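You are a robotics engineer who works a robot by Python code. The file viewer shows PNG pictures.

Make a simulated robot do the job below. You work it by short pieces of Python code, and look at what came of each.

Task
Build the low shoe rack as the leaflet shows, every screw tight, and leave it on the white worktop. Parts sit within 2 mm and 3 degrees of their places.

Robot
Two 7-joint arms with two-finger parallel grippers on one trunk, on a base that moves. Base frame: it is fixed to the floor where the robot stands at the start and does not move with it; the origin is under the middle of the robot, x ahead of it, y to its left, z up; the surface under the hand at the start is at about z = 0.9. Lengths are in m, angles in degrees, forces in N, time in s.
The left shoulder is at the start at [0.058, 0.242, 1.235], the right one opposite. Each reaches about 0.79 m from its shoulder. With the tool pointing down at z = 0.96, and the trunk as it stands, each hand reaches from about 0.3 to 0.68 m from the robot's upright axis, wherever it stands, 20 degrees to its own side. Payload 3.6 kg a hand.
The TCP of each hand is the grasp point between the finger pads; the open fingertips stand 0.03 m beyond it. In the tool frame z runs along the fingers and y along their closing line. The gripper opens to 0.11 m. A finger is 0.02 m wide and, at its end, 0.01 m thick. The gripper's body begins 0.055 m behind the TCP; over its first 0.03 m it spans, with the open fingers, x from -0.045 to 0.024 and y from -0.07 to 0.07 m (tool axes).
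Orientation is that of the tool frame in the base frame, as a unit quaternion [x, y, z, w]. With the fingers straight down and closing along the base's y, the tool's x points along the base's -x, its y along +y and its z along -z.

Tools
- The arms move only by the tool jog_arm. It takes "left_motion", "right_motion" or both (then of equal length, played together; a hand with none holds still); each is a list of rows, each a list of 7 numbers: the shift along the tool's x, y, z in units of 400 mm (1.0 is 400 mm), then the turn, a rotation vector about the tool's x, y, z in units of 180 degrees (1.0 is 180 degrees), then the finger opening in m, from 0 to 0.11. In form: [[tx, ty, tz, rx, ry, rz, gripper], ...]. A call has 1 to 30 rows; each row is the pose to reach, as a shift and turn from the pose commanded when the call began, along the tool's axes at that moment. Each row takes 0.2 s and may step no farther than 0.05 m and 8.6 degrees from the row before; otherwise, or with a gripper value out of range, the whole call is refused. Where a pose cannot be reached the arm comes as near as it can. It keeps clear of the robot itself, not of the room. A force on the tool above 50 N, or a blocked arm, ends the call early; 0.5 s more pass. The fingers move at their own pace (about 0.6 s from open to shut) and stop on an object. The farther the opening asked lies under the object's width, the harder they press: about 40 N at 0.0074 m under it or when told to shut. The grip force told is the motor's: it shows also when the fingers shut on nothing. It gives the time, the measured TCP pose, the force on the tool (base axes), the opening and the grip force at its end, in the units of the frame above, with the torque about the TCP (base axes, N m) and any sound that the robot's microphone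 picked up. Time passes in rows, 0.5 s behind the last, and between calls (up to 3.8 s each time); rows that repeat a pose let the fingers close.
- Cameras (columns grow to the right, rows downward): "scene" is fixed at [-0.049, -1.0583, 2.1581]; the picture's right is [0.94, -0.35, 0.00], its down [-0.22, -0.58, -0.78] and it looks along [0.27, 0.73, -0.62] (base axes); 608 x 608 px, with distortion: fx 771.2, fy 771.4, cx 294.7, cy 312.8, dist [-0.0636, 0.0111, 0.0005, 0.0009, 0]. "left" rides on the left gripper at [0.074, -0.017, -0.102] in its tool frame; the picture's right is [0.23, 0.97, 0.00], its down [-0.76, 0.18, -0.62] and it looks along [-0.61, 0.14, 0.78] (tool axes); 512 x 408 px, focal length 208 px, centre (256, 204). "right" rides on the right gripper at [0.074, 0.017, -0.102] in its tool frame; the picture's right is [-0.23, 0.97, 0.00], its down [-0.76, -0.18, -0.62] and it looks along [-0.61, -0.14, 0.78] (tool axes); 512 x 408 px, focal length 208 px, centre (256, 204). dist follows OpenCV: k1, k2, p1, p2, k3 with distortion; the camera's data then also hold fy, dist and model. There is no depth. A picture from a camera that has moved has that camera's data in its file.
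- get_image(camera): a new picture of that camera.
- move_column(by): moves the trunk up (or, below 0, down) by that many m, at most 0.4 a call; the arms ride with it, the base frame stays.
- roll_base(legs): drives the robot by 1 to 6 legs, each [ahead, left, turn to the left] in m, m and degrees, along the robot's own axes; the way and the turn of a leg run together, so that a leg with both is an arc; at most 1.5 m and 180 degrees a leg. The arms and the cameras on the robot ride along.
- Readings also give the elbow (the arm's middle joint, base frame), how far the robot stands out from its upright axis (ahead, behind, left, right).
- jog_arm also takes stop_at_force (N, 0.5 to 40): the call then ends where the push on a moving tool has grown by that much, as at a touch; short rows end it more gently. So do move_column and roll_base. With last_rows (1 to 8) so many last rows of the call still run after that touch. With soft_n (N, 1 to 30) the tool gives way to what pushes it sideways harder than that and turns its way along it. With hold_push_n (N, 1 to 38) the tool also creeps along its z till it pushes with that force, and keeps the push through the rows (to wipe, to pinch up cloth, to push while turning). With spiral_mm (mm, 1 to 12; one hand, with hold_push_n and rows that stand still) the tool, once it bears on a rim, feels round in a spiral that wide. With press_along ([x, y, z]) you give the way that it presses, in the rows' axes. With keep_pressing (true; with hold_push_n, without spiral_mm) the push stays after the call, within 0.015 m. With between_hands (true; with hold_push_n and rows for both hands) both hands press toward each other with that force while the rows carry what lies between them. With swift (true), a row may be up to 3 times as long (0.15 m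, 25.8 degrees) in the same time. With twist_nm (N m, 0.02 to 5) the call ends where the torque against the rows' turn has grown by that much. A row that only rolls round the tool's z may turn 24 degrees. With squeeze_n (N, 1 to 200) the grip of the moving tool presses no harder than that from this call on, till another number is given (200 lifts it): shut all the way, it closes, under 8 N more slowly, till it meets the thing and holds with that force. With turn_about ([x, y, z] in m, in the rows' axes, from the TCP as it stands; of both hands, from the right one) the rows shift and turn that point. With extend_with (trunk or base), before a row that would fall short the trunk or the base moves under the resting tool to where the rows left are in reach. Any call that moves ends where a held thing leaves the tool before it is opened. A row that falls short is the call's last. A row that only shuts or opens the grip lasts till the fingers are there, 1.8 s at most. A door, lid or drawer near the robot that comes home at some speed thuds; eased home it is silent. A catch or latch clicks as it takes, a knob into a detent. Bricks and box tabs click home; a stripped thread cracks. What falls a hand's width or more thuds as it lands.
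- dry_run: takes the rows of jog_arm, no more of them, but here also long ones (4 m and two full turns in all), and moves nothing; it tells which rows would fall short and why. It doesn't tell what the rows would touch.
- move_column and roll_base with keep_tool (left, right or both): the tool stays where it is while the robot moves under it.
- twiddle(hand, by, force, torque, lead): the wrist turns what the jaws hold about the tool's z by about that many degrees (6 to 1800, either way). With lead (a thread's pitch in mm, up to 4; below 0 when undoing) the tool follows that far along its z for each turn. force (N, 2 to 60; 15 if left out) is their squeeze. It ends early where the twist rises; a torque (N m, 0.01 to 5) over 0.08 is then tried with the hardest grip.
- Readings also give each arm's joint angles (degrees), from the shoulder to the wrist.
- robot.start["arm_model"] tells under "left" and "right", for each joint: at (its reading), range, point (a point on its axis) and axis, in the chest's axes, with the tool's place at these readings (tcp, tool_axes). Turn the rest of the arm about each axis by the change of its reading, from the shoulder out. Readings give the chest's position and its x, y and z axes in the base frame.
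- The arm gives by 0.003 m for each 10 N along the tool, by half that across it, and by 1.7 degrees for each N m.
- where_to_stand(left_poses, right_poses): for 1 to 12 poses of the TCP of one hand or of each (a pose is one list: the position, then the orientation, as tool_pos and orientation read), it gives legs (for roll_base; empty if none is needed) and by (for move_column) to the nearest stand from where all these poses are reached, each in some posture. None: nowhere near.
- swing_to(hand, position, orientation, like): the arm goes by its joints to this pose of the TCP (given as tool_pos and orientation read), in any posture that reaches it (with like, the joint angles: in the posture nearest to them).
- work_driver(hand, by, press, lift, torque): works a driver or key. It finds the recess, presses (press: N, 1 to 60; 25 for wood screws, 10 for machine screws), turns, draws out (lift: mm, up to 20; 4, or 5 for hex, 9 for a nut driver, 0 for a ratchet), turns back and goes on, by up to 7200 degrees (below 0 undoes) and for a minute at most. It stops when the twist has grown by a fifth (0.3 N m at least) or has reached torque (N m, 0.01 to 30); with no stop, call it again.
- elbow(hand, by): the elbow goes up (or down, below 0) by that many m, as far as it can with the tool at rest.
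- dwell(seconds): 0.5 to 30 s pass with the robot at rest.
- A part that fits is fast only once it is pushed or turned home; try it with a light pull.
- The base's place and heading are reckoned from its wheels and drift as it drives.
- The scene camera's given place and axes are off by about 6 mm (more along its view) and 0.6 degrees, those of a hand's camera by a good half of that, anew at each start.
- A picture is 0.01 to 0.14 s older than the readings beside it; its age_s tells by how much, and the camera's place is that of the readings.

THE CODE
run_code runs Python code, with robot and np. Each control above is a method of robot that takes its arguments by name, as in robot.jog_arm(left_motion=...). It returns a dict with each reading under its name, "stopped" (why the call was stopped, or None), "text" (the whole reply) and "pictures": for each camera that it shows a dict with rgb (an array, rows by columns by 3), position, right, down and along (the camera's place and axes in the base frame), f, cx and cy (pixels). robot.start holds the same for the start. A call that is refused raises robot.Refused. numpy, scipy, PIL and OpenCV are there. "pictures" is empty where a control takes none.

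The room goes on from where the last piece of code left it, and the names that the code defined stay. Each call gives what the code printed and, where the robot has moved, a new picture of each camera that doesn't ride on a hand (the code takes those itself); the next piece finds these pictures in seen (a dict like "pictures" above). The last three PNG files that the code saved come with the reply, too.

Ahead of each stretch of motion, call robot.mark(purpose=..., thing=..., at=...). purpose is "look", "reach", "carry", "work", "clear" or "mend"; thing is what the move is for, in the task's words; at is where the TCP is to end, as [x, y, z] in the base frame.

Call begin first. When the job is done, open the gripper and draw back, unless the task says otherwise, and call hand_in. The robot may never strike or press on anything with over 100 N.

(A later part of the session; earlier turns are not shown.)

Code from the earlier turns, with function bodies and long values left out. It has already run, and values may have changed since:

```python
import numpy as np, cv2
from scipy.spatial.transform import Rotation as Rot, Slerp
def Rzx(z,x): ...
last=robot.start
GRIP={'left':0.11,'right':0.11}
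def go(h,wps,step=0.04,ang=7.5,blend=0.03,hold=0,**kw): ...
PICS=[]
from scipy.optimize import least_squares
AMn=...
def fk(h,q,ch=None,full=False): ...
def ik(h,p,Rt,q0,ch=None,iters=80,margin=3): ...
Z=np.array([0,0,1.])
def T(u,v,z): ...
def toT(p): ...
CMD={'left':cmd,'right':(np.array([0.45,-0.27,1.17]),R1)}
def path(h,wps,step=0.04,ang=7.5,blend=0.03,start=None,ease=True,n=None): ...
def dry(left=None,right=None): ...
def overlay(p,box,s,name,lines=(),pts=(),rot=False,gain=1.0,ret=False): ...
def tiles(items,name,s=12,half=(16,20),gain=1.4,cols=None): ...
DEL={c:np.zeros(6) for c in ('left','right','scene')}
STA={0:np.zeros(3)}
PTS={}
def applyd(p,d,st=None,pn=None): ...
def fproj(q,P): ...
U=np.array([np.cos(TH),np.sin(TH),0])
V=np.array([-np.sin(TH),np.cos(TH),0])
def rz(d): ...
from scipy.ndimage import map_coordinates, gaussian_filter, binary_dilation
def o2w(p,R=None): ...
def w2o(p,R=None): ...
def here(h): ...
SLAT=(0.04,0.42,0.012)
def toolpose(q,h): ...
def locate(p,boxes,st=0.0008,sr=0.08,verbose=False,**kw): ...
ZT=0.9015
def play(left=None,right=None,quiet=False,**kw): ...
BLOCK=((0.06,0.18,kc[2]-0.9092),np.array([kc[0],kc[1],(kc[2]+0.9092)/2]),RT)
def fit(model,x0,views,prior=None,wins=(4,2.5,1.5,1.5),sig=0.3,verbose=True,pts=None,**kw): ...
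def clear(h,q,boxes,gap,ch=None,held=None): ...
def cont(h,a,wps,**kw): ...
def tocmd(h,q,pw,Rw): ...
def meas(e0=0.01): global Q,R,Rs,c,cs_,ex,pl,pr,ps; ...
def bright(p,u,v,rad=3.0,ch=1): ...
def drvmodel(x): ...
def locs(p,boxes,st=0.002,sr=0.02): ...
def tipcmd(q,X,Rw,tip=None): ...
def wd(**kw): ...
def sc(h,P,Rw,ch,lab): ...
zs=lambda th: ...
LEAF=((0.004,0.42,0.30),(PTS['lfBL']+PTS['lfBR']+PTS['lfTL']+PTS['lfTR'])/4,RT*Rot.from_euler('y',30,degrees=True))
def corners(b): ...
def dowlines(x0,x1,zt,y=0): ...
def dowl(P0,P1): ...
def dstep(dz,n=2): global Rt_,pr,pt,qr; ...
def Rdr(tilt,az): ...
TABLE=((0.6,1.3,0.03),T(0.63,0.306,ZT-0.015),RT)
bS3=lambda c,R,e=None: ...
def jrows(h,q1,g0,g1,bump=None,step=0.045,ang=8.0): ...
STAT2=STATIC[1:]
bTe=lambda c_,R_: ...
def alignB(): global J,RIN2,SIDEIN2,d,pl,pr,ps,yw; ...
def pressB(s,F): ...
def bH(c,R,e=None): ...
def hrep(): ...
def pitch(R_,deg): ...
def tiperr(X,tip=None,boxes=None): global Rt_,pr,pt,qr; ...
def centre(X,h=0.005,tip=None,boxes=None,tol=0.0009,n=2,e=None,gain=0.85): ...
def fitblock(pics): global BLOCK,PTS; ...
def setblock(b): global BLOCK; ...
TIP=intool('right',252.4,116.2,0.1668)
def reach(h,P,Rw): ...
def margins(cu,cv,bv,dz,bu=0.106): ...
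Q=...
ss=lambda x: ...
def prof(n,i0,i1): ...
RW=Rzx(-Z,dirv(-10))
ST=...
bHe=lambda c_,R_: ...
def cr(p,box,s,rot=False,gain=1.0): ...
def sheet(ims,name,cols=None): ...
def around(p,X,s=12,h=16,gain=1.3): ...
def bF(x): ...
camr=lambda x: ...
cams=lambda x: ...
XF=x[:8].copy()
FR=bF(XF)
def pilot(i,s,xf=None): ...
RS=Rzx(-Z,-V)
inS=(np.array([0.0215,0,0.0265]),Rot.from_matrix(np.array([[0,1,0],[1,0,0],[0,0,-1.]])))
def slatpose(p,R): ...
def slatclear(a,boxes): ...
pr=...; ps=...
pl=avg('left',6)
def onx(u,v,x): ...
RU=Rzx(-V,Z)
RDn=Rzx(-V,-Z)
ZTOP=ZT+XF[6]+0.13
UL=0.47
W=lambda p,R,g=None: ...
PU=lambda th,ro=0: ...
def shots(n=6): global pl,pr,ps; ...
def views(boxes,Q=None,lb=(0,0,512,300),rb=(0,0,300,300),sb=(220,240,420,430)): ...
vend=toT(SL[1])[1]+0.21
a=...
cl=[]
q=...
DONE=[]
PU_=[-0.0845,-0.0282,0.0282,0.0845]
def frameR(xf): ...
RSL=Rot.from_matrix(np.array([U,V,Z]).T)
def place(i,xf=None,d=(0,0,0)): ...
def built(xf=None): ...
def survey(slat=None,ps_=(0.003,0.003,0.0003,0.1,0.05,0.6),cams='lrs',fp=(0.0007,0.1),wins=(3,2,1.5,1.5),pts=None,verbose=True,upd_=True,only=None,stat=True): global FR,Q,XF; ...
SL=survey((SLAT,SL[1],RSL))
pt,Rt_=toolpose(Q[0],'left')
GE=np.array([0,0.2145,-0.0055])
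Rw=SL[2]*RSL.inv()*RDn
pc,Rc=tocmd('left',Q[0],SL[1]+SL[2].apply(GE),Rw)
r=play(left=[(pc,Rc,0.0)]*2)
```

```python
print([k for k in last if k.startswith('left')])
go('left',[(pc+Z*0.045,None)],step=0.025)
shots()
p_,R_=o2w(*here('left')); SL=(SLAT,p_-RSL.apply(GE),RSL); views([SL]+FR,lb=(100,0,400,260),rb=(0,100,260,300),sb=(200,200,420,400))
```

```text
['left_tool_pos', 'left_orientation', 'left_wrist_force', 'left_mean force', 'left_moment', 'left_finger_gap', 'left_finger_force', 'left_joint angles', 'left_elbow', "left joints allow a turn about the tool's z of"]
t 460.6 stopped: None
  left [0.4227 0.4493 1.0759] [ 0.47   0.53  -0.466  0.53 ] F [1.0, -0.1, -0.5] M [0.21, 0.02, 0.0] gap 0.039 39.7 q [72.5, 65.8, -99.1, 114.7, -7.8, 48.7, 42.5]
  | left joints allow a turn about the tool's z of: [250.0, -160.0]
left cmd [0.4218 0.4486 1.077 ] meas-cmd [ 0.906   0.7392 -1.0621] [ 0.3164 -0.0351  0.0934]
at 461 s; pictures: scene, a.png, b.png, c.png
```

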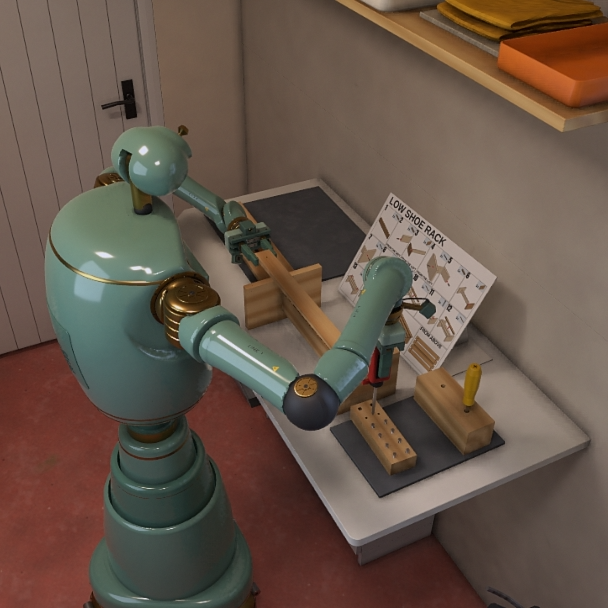

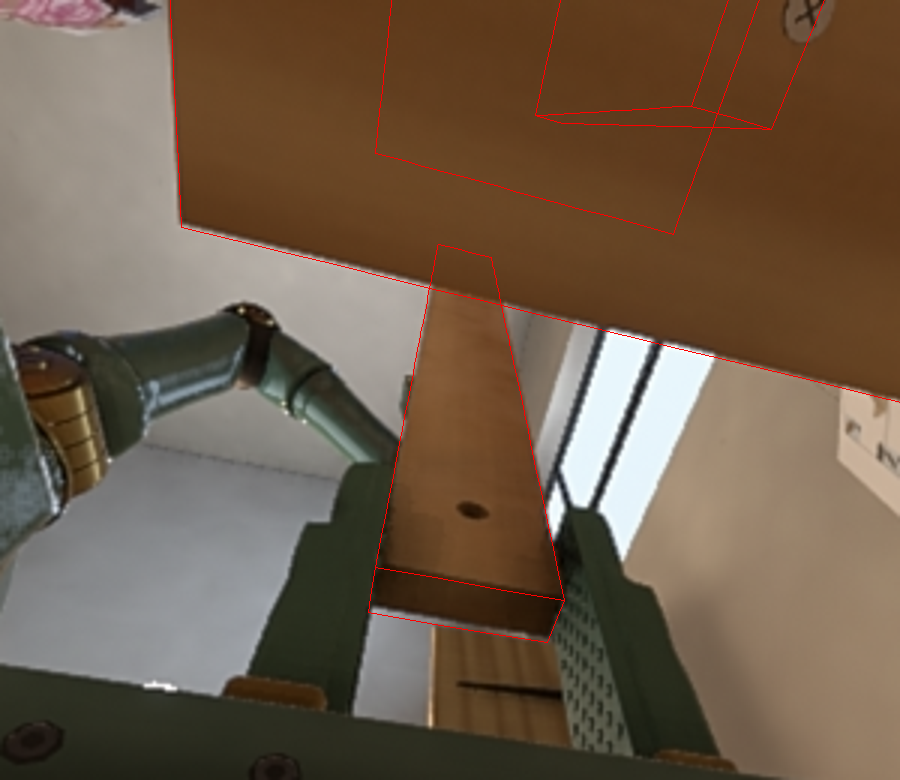

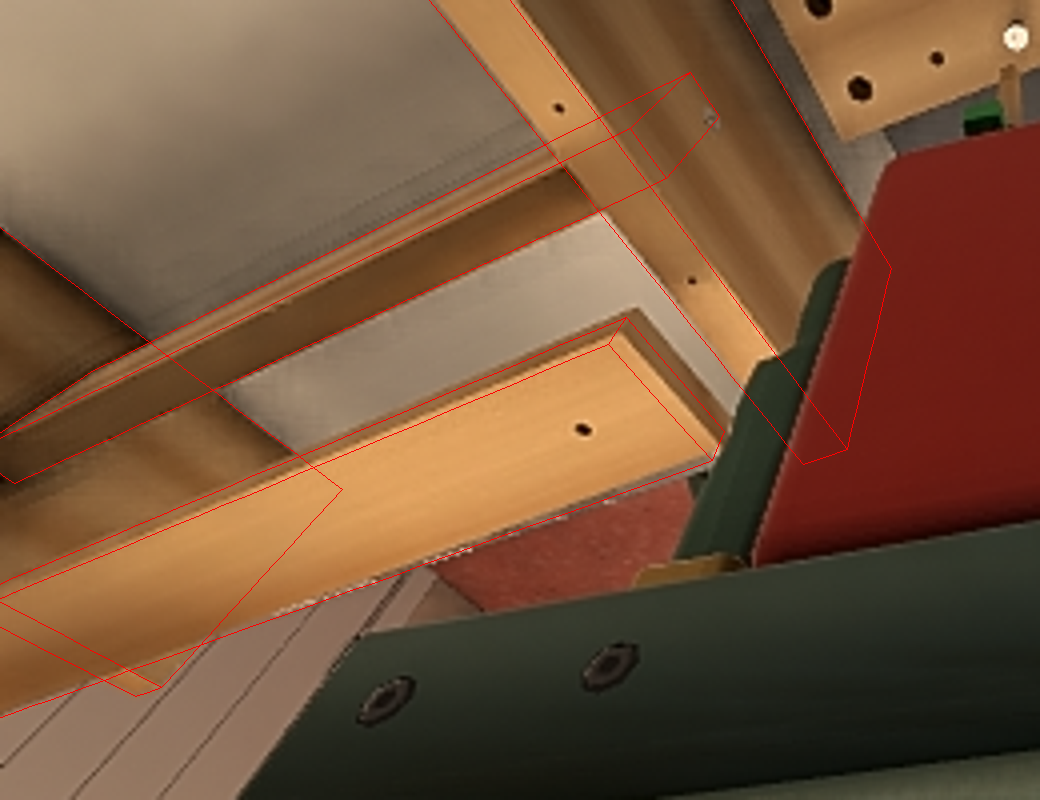

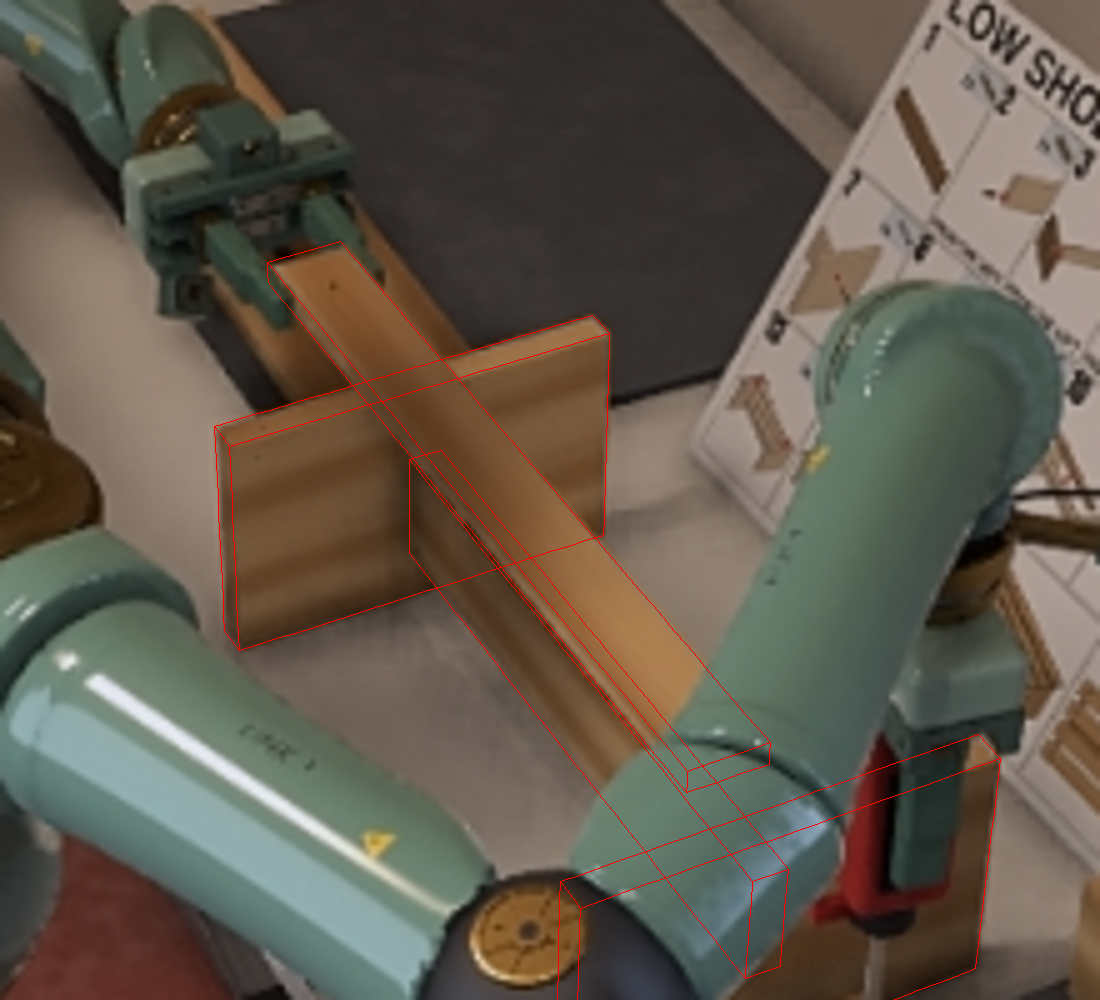

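```python
def head(k,q,show_=True):
    u,v=fproj(q,np.array([PTS[k]]))[0]; 
    if show_: tiles([(pr,u,v)],'c.png',s=16,half=(12,12),gain=0.9)
    return u,v
qr=locate(pr,[BLOCK],st=0.002); u,v=head('f2',qr); print(u,v,PTS['f2'],toT(PTS['f2']))
```

```text
  pose fix [1.1687 0.8375 1.06  ] [ 0.0109 -0.0007  0.0538]
tile origin 242 97 scale 16
254.38154245587282 109.26747030078835 [ 0.4949 -0.0695  0.9546] [ 0.4832 -0.1276  0.9546]
at 461 s; pictures: c.png
```

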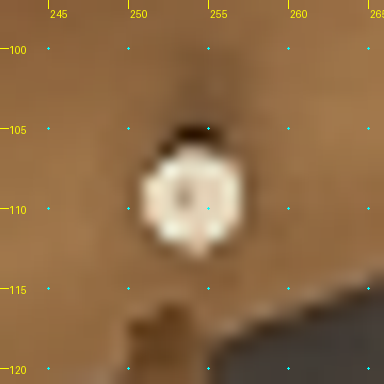

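```python
from scipy import ndimage as ndi
def headpos(k,q,p=None,X=None,z=None):
    p=pr if p is None else p; X=PTS[k].copy() if X is None else X.copy(); X[2]=z or 0.9544
    im=np.asarray(p['rgb'],float); f=im[...,2]-0.25*im[...,0]
    for it in range(4):
        th=np.linspace(0,2*np.pi,24,endpoint=False); D=np.c_[np.cos(th),np.sin(th),0*th]; rs=np.arange(0.0024,0.0058,0.0001); rr=[]
        for d in D:
            uv=fproj(q,X+rs[:,None]*d)-0.5; v_=map_coordinates(f,uv.T[::-1],order=1); g=-(v_[6:]-v_[:-6]); w=np.clip(g-0.6*g.max(),0,None)
            rr.append((w*rs[3:-3]).sum()/max(w.sum(),1e-9) if g.max()>2 else np.nan)
        rr=np.array(rr); ok=np.isfinite(rr)
        s=least_squares(lambda x:(x[0]+D[ok,:2]@x[1:]-rr[ok])/1e-4,[0.004,0,0],loss='cauchy',f_scale=2,x_scale=1e-3).x; X[:2]+=s[1:]
    print('  head',k,'px',np.round(fproj(q,np.array([X]))[0],2),'r %.2f'%(s[0]*1000),'n',ok.sum(),'off',np.round(toT(X-PTS[k])*1000,2) if k in PTS else '')
    return X
Hs=headpos('f2',qr)
pR,RR=tipcmd(qr,Hs+Z*0.003,toolpose(qr,'right')[1]); RR=CMD['right'][1]; print(toT(pR-CMD['right'][0])*1000,TIP)
tgt=place(0); Rw=frameR(XF)*RU; pw=tgt[1]+tgt[2].apply([0,0.2145,0.0055])
pc,Rc=CMD['left']; pe,Re=w2o(pw+Z*0.016,Rw)
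aL=path('left',[((pc+pe)/2*[1,1,0]+V*0.006+Z*1.08,w2o(pw,RDn*rz(90))[1]),(pe*[1,1,0]+Z*1.075,w2o(pw,RDn*rz(165))[1]),(pe,Re)],step=0.02,ang=8.3,blend=0.01)
aR=path('right',[(pR,RR)],step=0.008); aR=[(*CMD['right'],GRIP['right'])]*(len(aL)-len(aR))+aR
print(len(aL)); r=dry(left=aL,right=aR)
if 'every row' in r['text']:
    play(left=aL,right=aR); shots()
    p_,R_=o2w(*here('left')); SL=(SLAT,p_-RSL.apply([0,0.2145,0.0055]),RSL); views([SL]+FR,lb=(100,0,400,260),rb=(0,100,300,320),sb=(200,200,420,400))
```

```text
head f2 px [254.14 109.45] r 3.89 n 24 off [-0.12  0.4  -0.17]
[  0.133   -2.3471 -23.8451] [-0.0014 -0.0001  0.1668]
23
every row is in reach
t 465.7 stopped: None
  left [0.3768 0.4224 1.0586] [ 0.528 -0.47   0.53   0.469] F [-0.2, -0.1, -1.6] M [0.22, 0.05, -0.01] gap 0.039 39.5 q [32.1, 64.2, -59.3, 122.5, -33.2, 43.6, -118.6]
  right [ 0.5    -0.0687  1.1239] [ 1.    -0.029 -0.002 -0.001] F [0.0, 0.4, -3.4] M [0.0, 0.0, 0.0] gap 0.0417 40.3 q [86.5, 79.8, -70.3, 116.9, -130.5, 125.8, 3.6]
  | left joints allow a turn about the tool's z of: [70.0, -350.0]
  | right joints allow a turn about the tool's z of: [170.0, -180.0]
left cmd [0.3772 0.4223 1.0583] meas-cmd [-0.367   0.0639  0.3376] [-0.047  -0.1749  0.0553]
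right cmd [ 0.5008 -0.0704  1.1234] meas-cmd [-0.8146  1.7026  0.533 ] [0.0545 0.04   0.012 ]
at 466 s; pictures: scene, a.png, b.png, c.png
```

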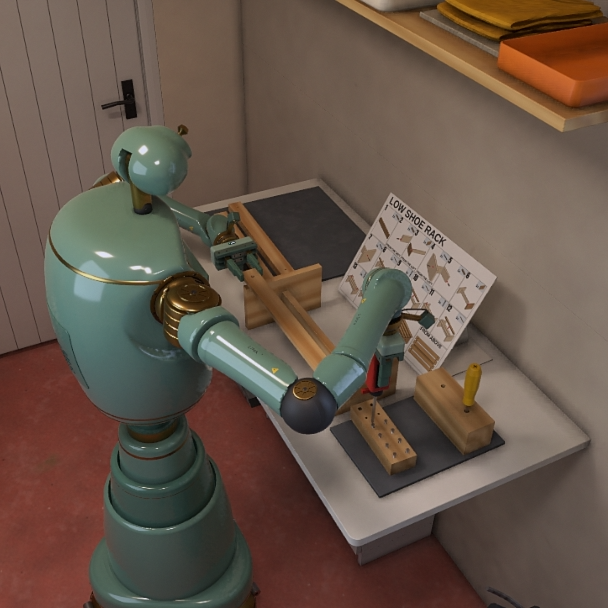

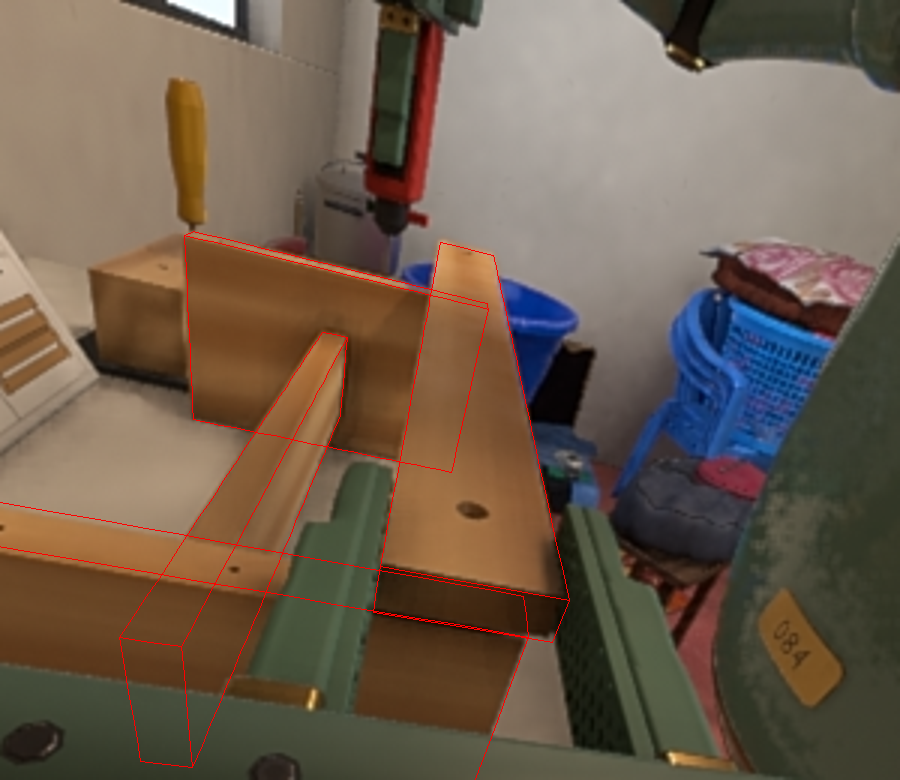

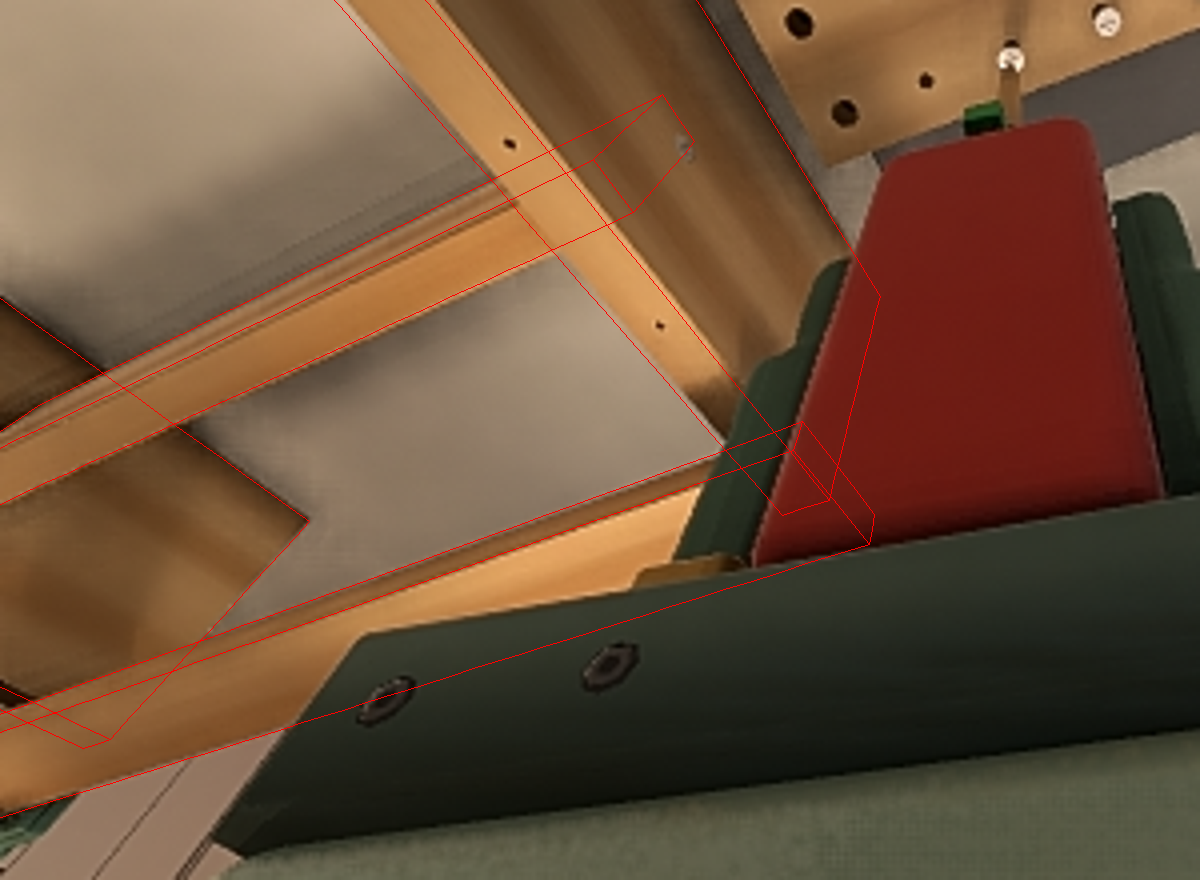

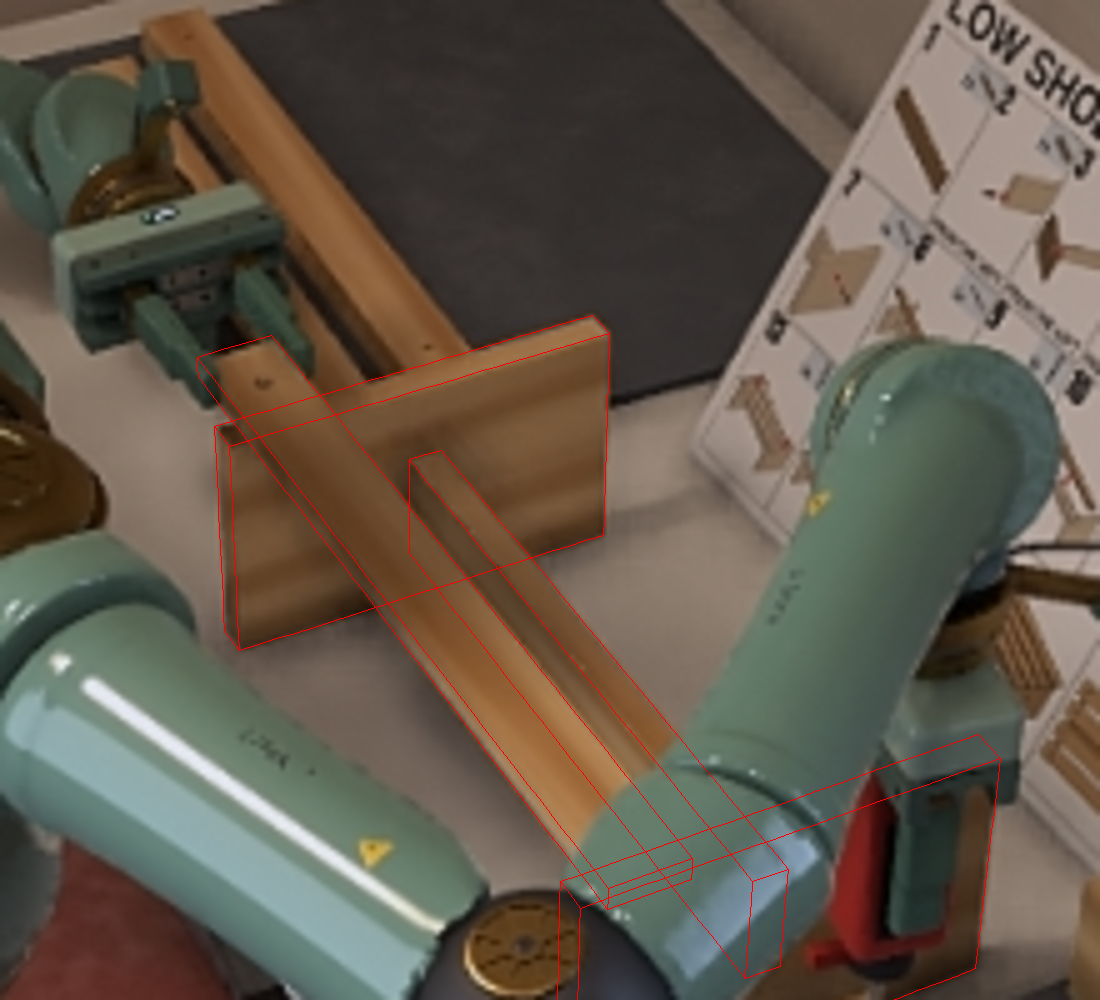

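```python
SL=survey(SL,ps_=(0.003,0.003,0.003,1,0.5,0.6),verbose=False)
def slaterr(SL,i):
    t=place(i); out=[]
    for s in (1,-1): out.append(t[2].inv().apply(SL[1]+SL[2].apply([0,s*0.1805,0])-t[1])-[0,s*0.1805,0])
    print(' left hole',np.round(out[0]*1000,2),' right hole',np.round(out[1]*1000,2),' rot',np.round(np.degrees((t[2].inv()*SL[2]).as_rotvec()),2)); return out
slaterr(SL,0)
qr=locate(pr,[BLOCK],st=0.002); pt,Rt_=toolpose(qr,'right'); e=pt+Rt_.apply(TIP)-Hs; print(toT(e)*1000)
H2=headpos('f2',qr)
qs=Q[2]; uv=fproj(qs,np.array([Hs,pt+Rt_.apply(TIP),pt+Rt_.apply(TIP-[0,0,0.03])]))
sheet([overlay(qr,(236,98,268,134),16,None,pts=fproj(qr,np.array([Hs,pt+Rt_.apply(TIP)])),gain=0.9,ret=True),overlay(qs,(int(uv[0,0])-16,int(uv[0,1])-24,int(uv[0,0])+16,int(uv[0,1])+12),16,None,pts=uv,gain=1.3,ret=True)],'a.png')
```

```text
frame [0.06 0.25] -0.015  slat [-0.08 -2.73  0.41] [-0.08 -0.24  0.  ] sd [0.24 0.43 0.22]  pn [[-1.0, -1.5, 0.3], [1.2, 1.0, 1.4], [-1.2, -0.9, 1.4]]
 left hole [ 0.25 -2.98 16.45]  right hole [ 1.   -2.98 16.94]  rot [-0.08 -0.24  0.12]
  pose fix [1.3763 1.22   1.7225] [ 0.0116 -0.001  -0.004 ]
[-0.2049  0.7587  3.0861]
  head f2 px [252.92 115.01] r 3.83 n 24 off [-0.07  0.35 -0.17]
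at 466 s; pictures: a.png
```

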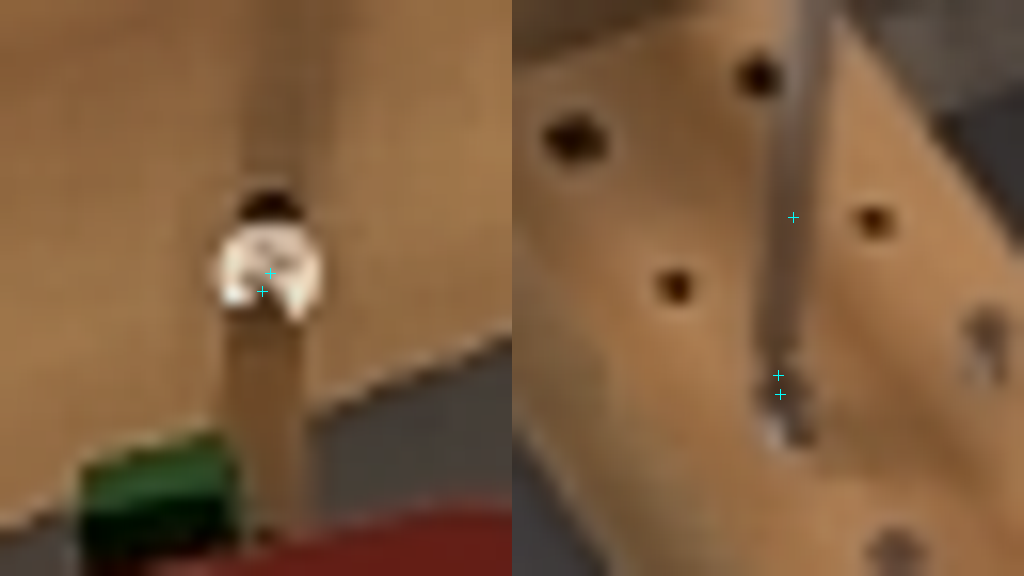

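```python
def seat(Hs,e,n=5):
    p0,R0=CMD['right']; p0=p0-np.r_[0.85*e[:2],0]
    play(right=[(p0,R0,0.0)]*n,hold_push_n=4)
    return tiperr(Hs)
robot.mark(purpose='reach',thing='screw for the first slat',at=[float(x) for x in CMD['right'][0]-Z*0.005])
e=seat(Hs,e)
```

```text
CMD re-estimated
t 467.0 stopped: None
  right [ 0.5005 -0.069   1.1188] [ 1.    -0.029  0.     0.   ] F [0.4, -0.3, 0.2] M [-0.07, -0.11, 0.0] gap 0.0417 40.0 q [85.8, 80.0, -70.3, 117.0, -130.3, 124.6, 4.1]
  | right joints allow a turn about the tool's z of: [170.0, -180.0]
right cmd [ 0.5008 -0.0699  1.1183] meas-cmd [-0.2604  0.9286  0.526 ] [-0.0667 -0.1856  0.0121]
  pose fix [-0.1699  0.667   2.3005] [0.01   0.0143 0.014 ]
tip - target [ 0.5   0.18 -1.01]
at 467 s; pictures: scene
```

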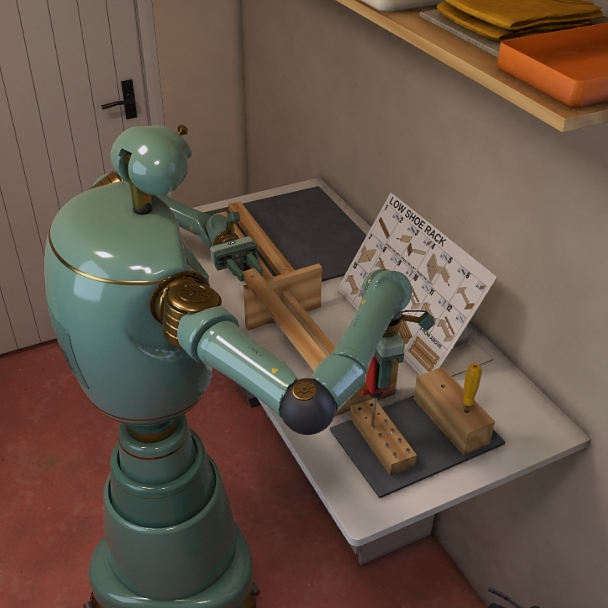

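```python
print(np.round(toT(RW.apply([1,0,0])),3))
RY=lambda y: Rot.from_rotvec([0,0,np.radians(y)])*Rzx(-Z,U)
qR=np.array(last['right_joint angles']); rgR=AMn['right']['rg']; print(rgR.T)
for nm,X in (('R0',pilot(0,-1)),('L0',pilot(0,1)),('R3',pilot(3,-1)),('L3',pilot(3,1))):
    for y in (-45,-20,0,25,50):
        Rw=RY(y); p_,R_=w2o(X+Z*0.012+Z*0.21,Rw); q=qR.copy()
        for t in np.linspace(0,1,8)[1:]:
            q,e_=ik('right',CMD['right'][0]*(1-t)+p_*t,Slerp([0,1],Rot.concatenate([CMD['right'][1],R_]))(t),q)
        print(nm,y,'%.4f'%e_,'m %.0f'%np.min(np.minimum(q-rgR[:,0],rgR[:,1]-q)),np.round(q).astype(int),np.round(toT(o2w(fk('right',q,None,True)[2][3])),2))
sheet([overlay(qr,(236,98,268,134),16,None,gain=0.9,ret=True)],'a.png')
```

```text
[ 0.985 -0.174  0.   ]
[[ -66.  -23. -147.    2. -164. -164. -172.]
 [ 170.  147.  147.  144.  164.  164.  172.]]
R0 -45 0.0000 m 5 [ 105   65  -61  127 -132  159   45] [ 0.31 -0.24  1.3 ]
R0 -20 0.0000 m 7 [ 107   65  -63  127 -129  157   22] [ 0.31 -0.25  1.3 ]
R0 0 0.0000 m 9 [ 108   66  -65  127 -127  155    3] [ 0.31 -0.25  1.31]
R0 25 0.0000 m 11 [ 110   66  -67  127 -125  153  -20] [ 0.3  -0.25  1.31]
R0 50 0.0000 m 13 [ 112   66  -69  127 -123  151  -44] [ 0.3  -0.25  1.31]
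L0 -45 0.0002 m 13 [ 104   -5  -64   95 -141  151   87] [0.46 0.08 1.32]
L0 -20 0.0002 m 17 [ 105   -5  -66   95 -136  147   65] [0.46 0.08 1.33]
L0 0 0.0002 m 19 [ 107   -4  -67   95 -132  144   47] [0.46 0.08 1.33]
L0 25 0.0002 m 20 [ 109   -3  -69   95 -128  140   25] [0.46 0.07 1.34]
L0 50 0.0002 m 20 [ 110   -3  -70   95 -124  136    2] [0.45 0.07 1.35]
R3 -45 0.0000 m 11 [ 108   47  -75   89 -145  153   26] [ 0.38 -0.18  1.32]
R3 -20 0.0000 m 15 [ 110   48  -77   89 -141  149    3] [ 0.38 -0.18  1.32]
R3 0 0.0000 m 17 [ 111   48  -79   89 -139  147  -15] [ 0.38 -0.18  1.33]
R3 25 0.0000 m 20 [ 113   48  -82   89 -135  144  -38] [ 0.38 -0.18  1.33]
R3 50 0.0000 m 22 [ 114   48  -84   89 -132  142  -61] [ 0.38 -0.18  1.34]
L3 -45 0.0001 m 13 [ 109  -10  -72   52 -145  143   53] [0.45 0.11 1.34]
L3 -20 0.0001 m 13 [ 110  -10  -75   52 -140  140   31] [0.45 0.11 1.35]
L3 0 0.0001 m 13 [ 111  -10  -77   52 -136  138   12] [0.45 0.11 1.35]
L3 25 0.0001 m 14 [ 113   -9  -79   52 -131  135  -11] [0.44 0.11 1.36]
L3 50 0.0001 m 14 [ 114   -9  -82   52 -127  133  -35] [0.44 0.11 1.36]
at 467 s; pictures: a.png
```

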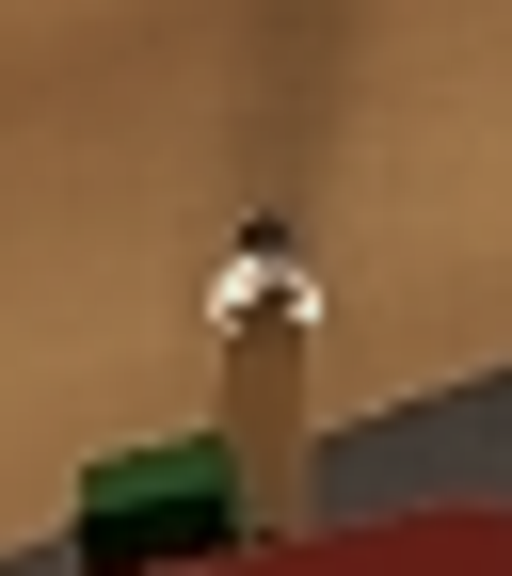

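```python
def twist(deg,n=3,hold=2,push=4):
    p0,R0=CMD['right']; tip=p0+R0.apply(TIP); rows=[]
    for t in list(np.linspace(0,1,n+1)[1:])+[1]*hold:
        R1=R0*rz(-deg*t); rows.append((tip-R1.apply(TIP),R1,0.0))
    return play(right=rows,hold_push_n=push)
twist(30,n=4)
e=tiperr(Hs)
sheet([overlay(qr,(236,98,268,134),16,None,gain=0.9,ret=True)],'a.png')
```

```text
CMD re-estimated
t 468.5 stopped: None
  right [ 0.5011 -0.069   1.1173] [ 0.973  0.229 -0.001 -0.001] F [-0.9, -0.2, -3.9] M [0.04, -0.02, -0.01] gap 0.0417 39.8 q [87.1, 80.2, -72.0, 117.1, -129.7, 124.0, -25.4]
  | right joints allow a turn about the tool's z of: [200.0, -150.0]
right cmd [ 0.5006 -0.0695  1.1186] meas-cmd [ 0.5031  0.5247 -1.2513] [ 0.0181 -0.0475 -0.1782]
  pose fix [ 1.4429 -0.8009  1.8767] [-0.0084 -0.0056  0.0135]
tip - target [-0.19 -0.65 -1.94]
at 469 s; pictures: scene, a.png
```

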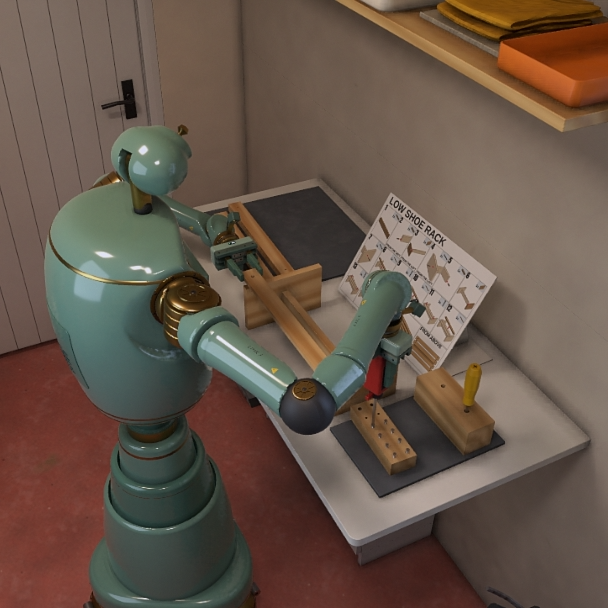

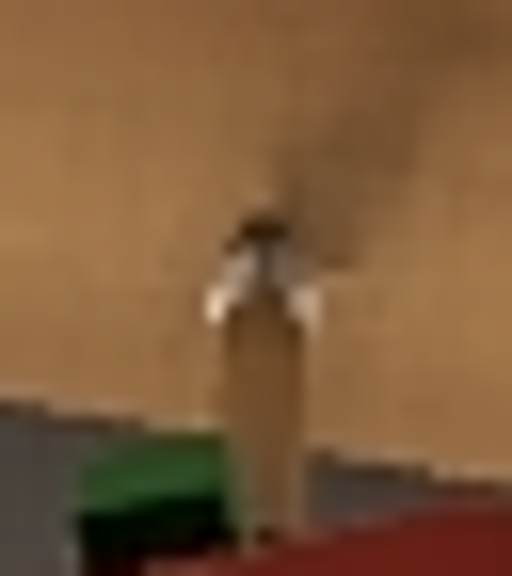

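```python
p0,R0=CMD['right']
robot.mark(purpose='carry',thing='screw for the first slat',at=[float(x) for x in w2o(pilot(0,-1)+Z*0.222)])
a=[(p0+Z*z,R0,0.0) for z in (0.003,0.010,0.020,0.032,0.045,0.055)]
play(right=a)
shots(); qr=locate(pr,[BLOCK],st=0.002); pt,Rt_=toolpose(qr,'right'); qs=Q[2]
P_=np.array([pt+Rt_.apply(TIP),pt+Rt_.apply([-0.002,0,0.2055]),pt+Rt_.apply([-0.002,0,0.1955])]); uv=fproj(qs,P_)
sheet([overlay(qr,(236,88,268,128),16,None,pts=fproj(qr,P_),gain=0.9,ret=True),overlay(qs,(int(uv[0,0])-16,int(uv[0,1])-14,int(uv[0,0])+16,int(uv[0,1])+26),16,None,pts=uv,gain=1.3,ret=True)],'a.png')
```

```text
t 470.7 stopped: None
  right [ 0.5004 -0.0713  1.1735] [ 0.973  0.229 -0.001 -0.001] F [-0.8, 0.4, -3.4] M [-0.02, 0.04, -0.02] gap 0.0417 40.1 q [96.0, 78.0, -71.1, 114.0, -134.1, 138.2, -34.4]
  | right joints allow a turn about the tool's z of: [220.0, -140.0]
right cmd [ 0.5006 -0.0695  1.1736] meas-cmd [-0.1969 -1.7753 -0.0513] [ 0.0181 -0.0475 -0.1782]
  pose fix [ 0.5024 -0.5953  1.0546] [-0.0044  0.0036  0.0186]
at 471 s; pictures: scene, a.png
```

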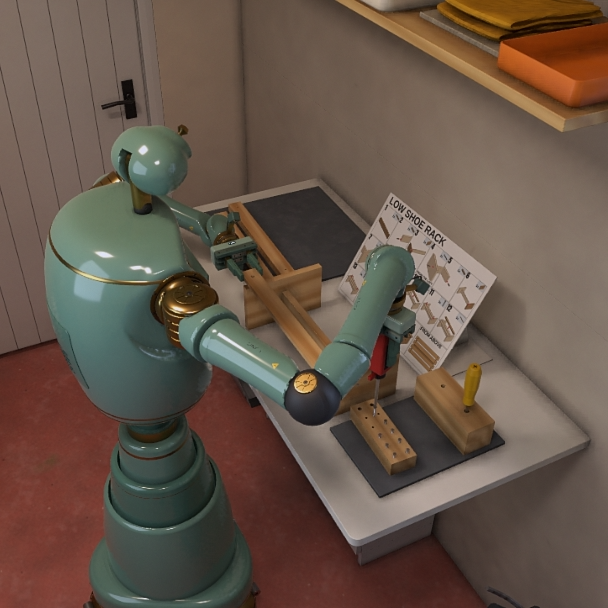

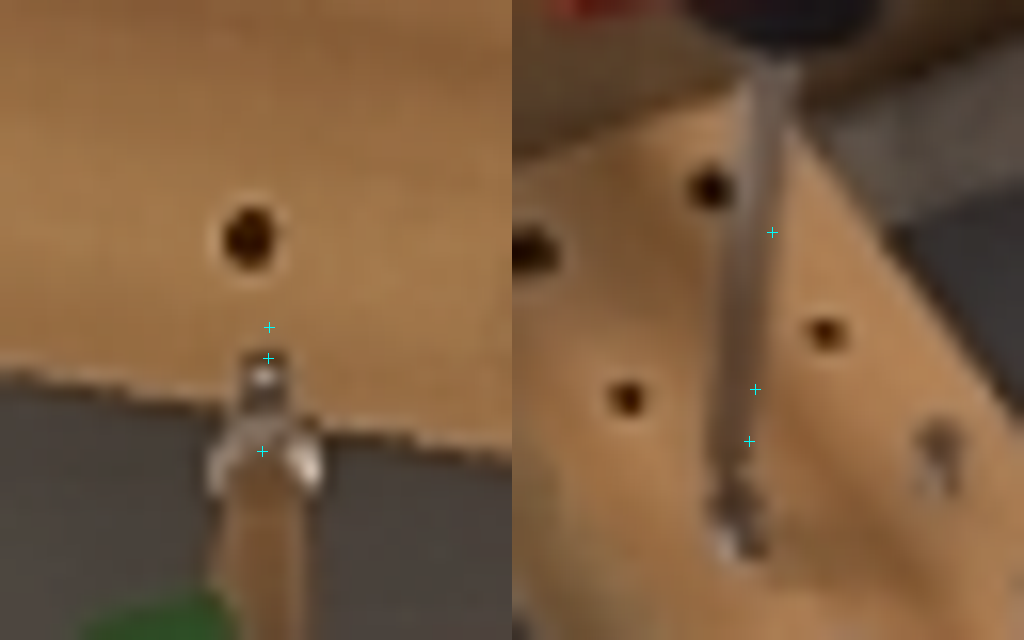

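```python
qs=locs(ps,[BLOCK,STAT2[3],FR[1]])
uv=fproj(qs,P_)
sheet([overlay(qr,(240,98,264,124),20,None,pts=fproj(qr,P_),gain=0.9,ret=True),overlay(PICS[185],(240,98,264,124),20,None,pts=fproj(qr,P_),gain=0.9,ret=True),overlay(qs,(int(uv[0,0])-12,int(uv[0,1])-6,int(uv[0,0])+12,int(uv[0,1])+20),20,None,pts=uv,gain=1.3,ret=True),overlay(PICS[187],(240,98,264,124),20,None,pts=fproj(qr,P_),gain=0.9,ret=True)],'a.png',2)
```

```text
view 0 box 0 e0:14:+0.50 e1:15:+0.15 e3:15:-0.01 e4:44:-0.15 e5:35:+0.06 e7:43:-0.02 e8:9:-0.17 e9:9:+0.17 e10:9:+0.05
  view 0 box 1 e0:2:+0.19 e4:42:-0.30 e5:27:+0.62 e7:35:+0.40 e8:10:+0.07 e9:6:+0.34 e10:3:-0.79
  view 0 box 2 e0:32:+0.06 e3:32:-0.05 e6:4:+0.06 e7:4:+0.38 e8:34:+0.15 e10:40:+0.12 e11:40:+0.07
  scene fix [-1.2813 -1.4682  2.0489]
at 471 s; pictures: a.png
```

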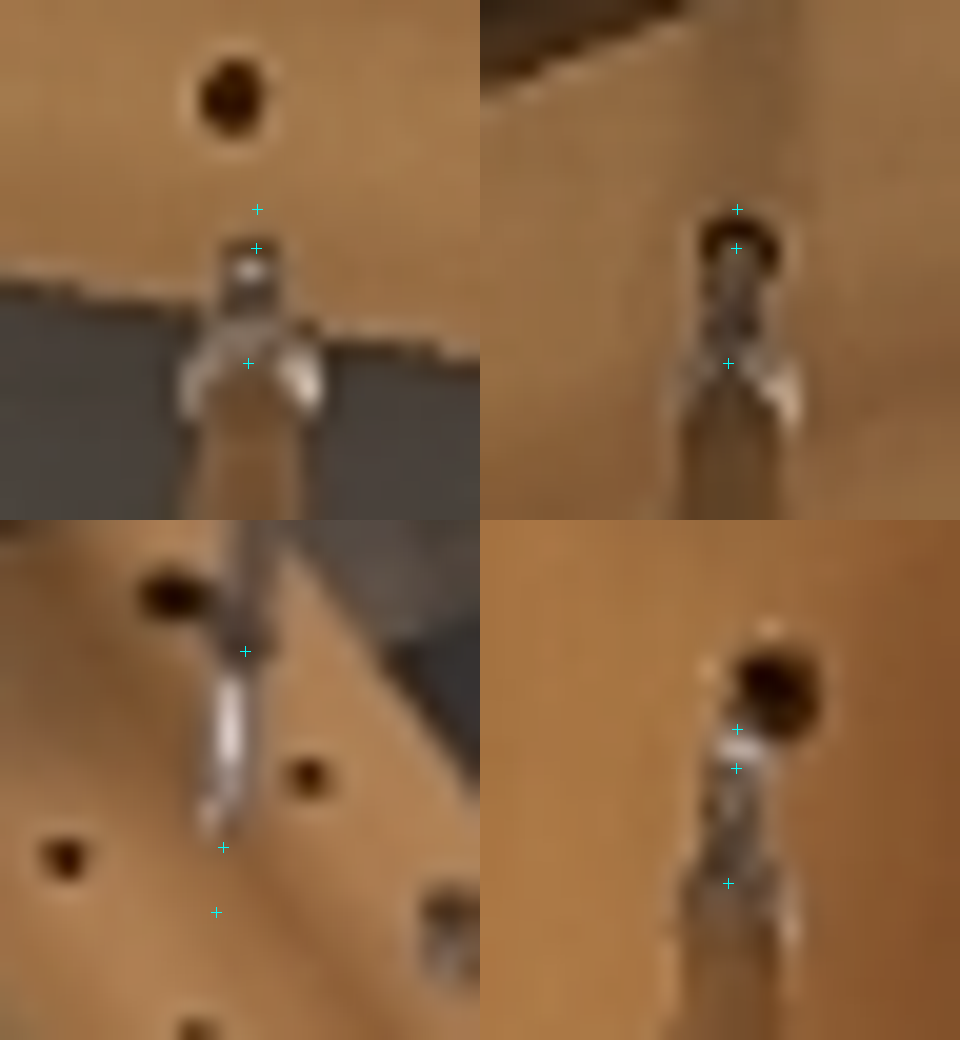

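```python
STIP=np.array([-0.0021,-0.0004,0.195])
Rd=RY(20); X=pilot(0,-1)+Z*0.012
pe,Re=tipcmd(qr,X+Z*0.025,Rd,STIP); p0,R0=CMD['right']
a=path('right',[(p0*[1,1,0]+Z*(pe[2]-0.005)+(pe-p0)*[0.15,0.15,0],None),(pe+Z*0.008-(pe-p0)*[0.3,0.3,0],Re),(pe,Re)],step=0.035)
print([np.round(toT(o2w(p+R.apply(STIP))),3).tolist() for p,R,g in a]); r=dry(right=a)
if 'every row' in r['text']:
    play(right=a); shots()
    SL=survey(SL,ps_=(0.002,0.002,0.002,0.5,0.5,0.4),only=dict(r=[0,1,2,3,4])); slaterr(SL,0); views([SL]+FR,Q,lb=(100,0,400,260),rb=(100,0,400,260),sb=(200,200,420,420))
```

```text
[[0.48, -0.123, 0.996], [0.476, -0.116, 1.028], [0.469, -0.105, 1.054], [0.457, -0.083, 1.067], [0.441, -0.055, 1.071], [0.426, -0.027, 1.069], [0.418, -0.015, 1.066]]
every row is in reach
t 472.6 stopped: None
  right [0.4247 0.0327 1.2608] [0.972 0.234 0.    0.001] F [0.3, 0.5, -3.3] M [0.03, -0.03, 0.01] gap 0.0417 39.7 q [117.0, 65.8, -73.9, 125.4, -120.5, 148.6, -13.2]
  | right joints allow a turn about the tool's z of: [190.0, -160.0]
right cmd [0.4241 0.0339 1.2615] meas-cmd [ 0.6083 -1.1749 -0.668 ] [-0.1463 -0.0548  0.0888]
  view 0 box 0 e1:10:-0.05 e2:9:-0.10 e3:10:+0.26 e5:31:+0.01 e7:70:-0.02
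  view 0 box 1 e1:15:-0.16 e5:50:-0.01 e6:71:+0.14 e7:59:-0.11 e10:4:+0.20
  view 0 box 2 e2:19:+0.03 e3:8:+0.07 e10:32:-0.16 e11:39:-0.09
  view 0 box 3 e2:26:+0.27 e6:1:+0.04 e9:20:-0.02 e10:33:+0.08
  view 1 box 0 e1:10:+0.17 e5:86:+0.02 e6:52:-0.08 e10:3:-0.01
  view 1 box 1 e6:32:+0.99
  view 1 box 2 e8:20:-0.57
  view 1 box 3 e10:23:-0.03 e11:23:+0.06
  view 1 box 4 e1:15:+0.03 e2:11:-0.10 e5:45:+0.05 e7:45:-0.17 e9:6:+0.65 e11:9:-0.19
  view 2 box 0 e0:2:-0.46 e3:4:-0.27 e4:36:-0.08 e7:54:+0.13 e8:3:-0.49
  view 2 box 1 e3:3:+0.33 e6:47:+0.33 e7:32:+0.05 e11:4:-0.03
  view 2 box 2 e3:18:-0.02 e7:4:+0.48 e8:5:+0.09 e10:24:+0.15 e11:23:+0.15
  view 2 box 3 e0:32:+0.12 e1:32:-0.28 e3:27:-0.36 e5:2:-0.79 e6:4:-0.36 e7:1:-0.88 e8:34:+0.10 e10:29:-0.02 e11:25:-0.06
  view 2 box 4 e0:12:+0.61 e1:15:+0.22 e3:15:+0.00 e4:44:-0.10 e5:40:+0.13 e7:45:+0.02 e8:9:-0.10 e9:9:+0.19 e10:9:+0.17
  view 2 box 5 e0:3:-0.02 e4:42:-0.28 e5:18:+0.71 e7:38:+0.44 e8:6:-0.10 e9:7:-0.05 e10:2:-0.76
 frame [0.07 0.15] -0.01  slat [-0.25  1.04  0.07] [0.16 0.04 0.  ] sd [0.24 0.29 0.26]  pn [[-0.9, -1.2, 0.2], [0.4, -0.8, 0.1], [-1.3, -1.0, 1.8]]
 left hole [-0.1  -2.1  17.01]  right hole [ 0.71 -2.1  16.53]  rot [ 0.08 -0.2   0.13]
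at 473 s; pictures: scene, a.png, b.png, c.png
```

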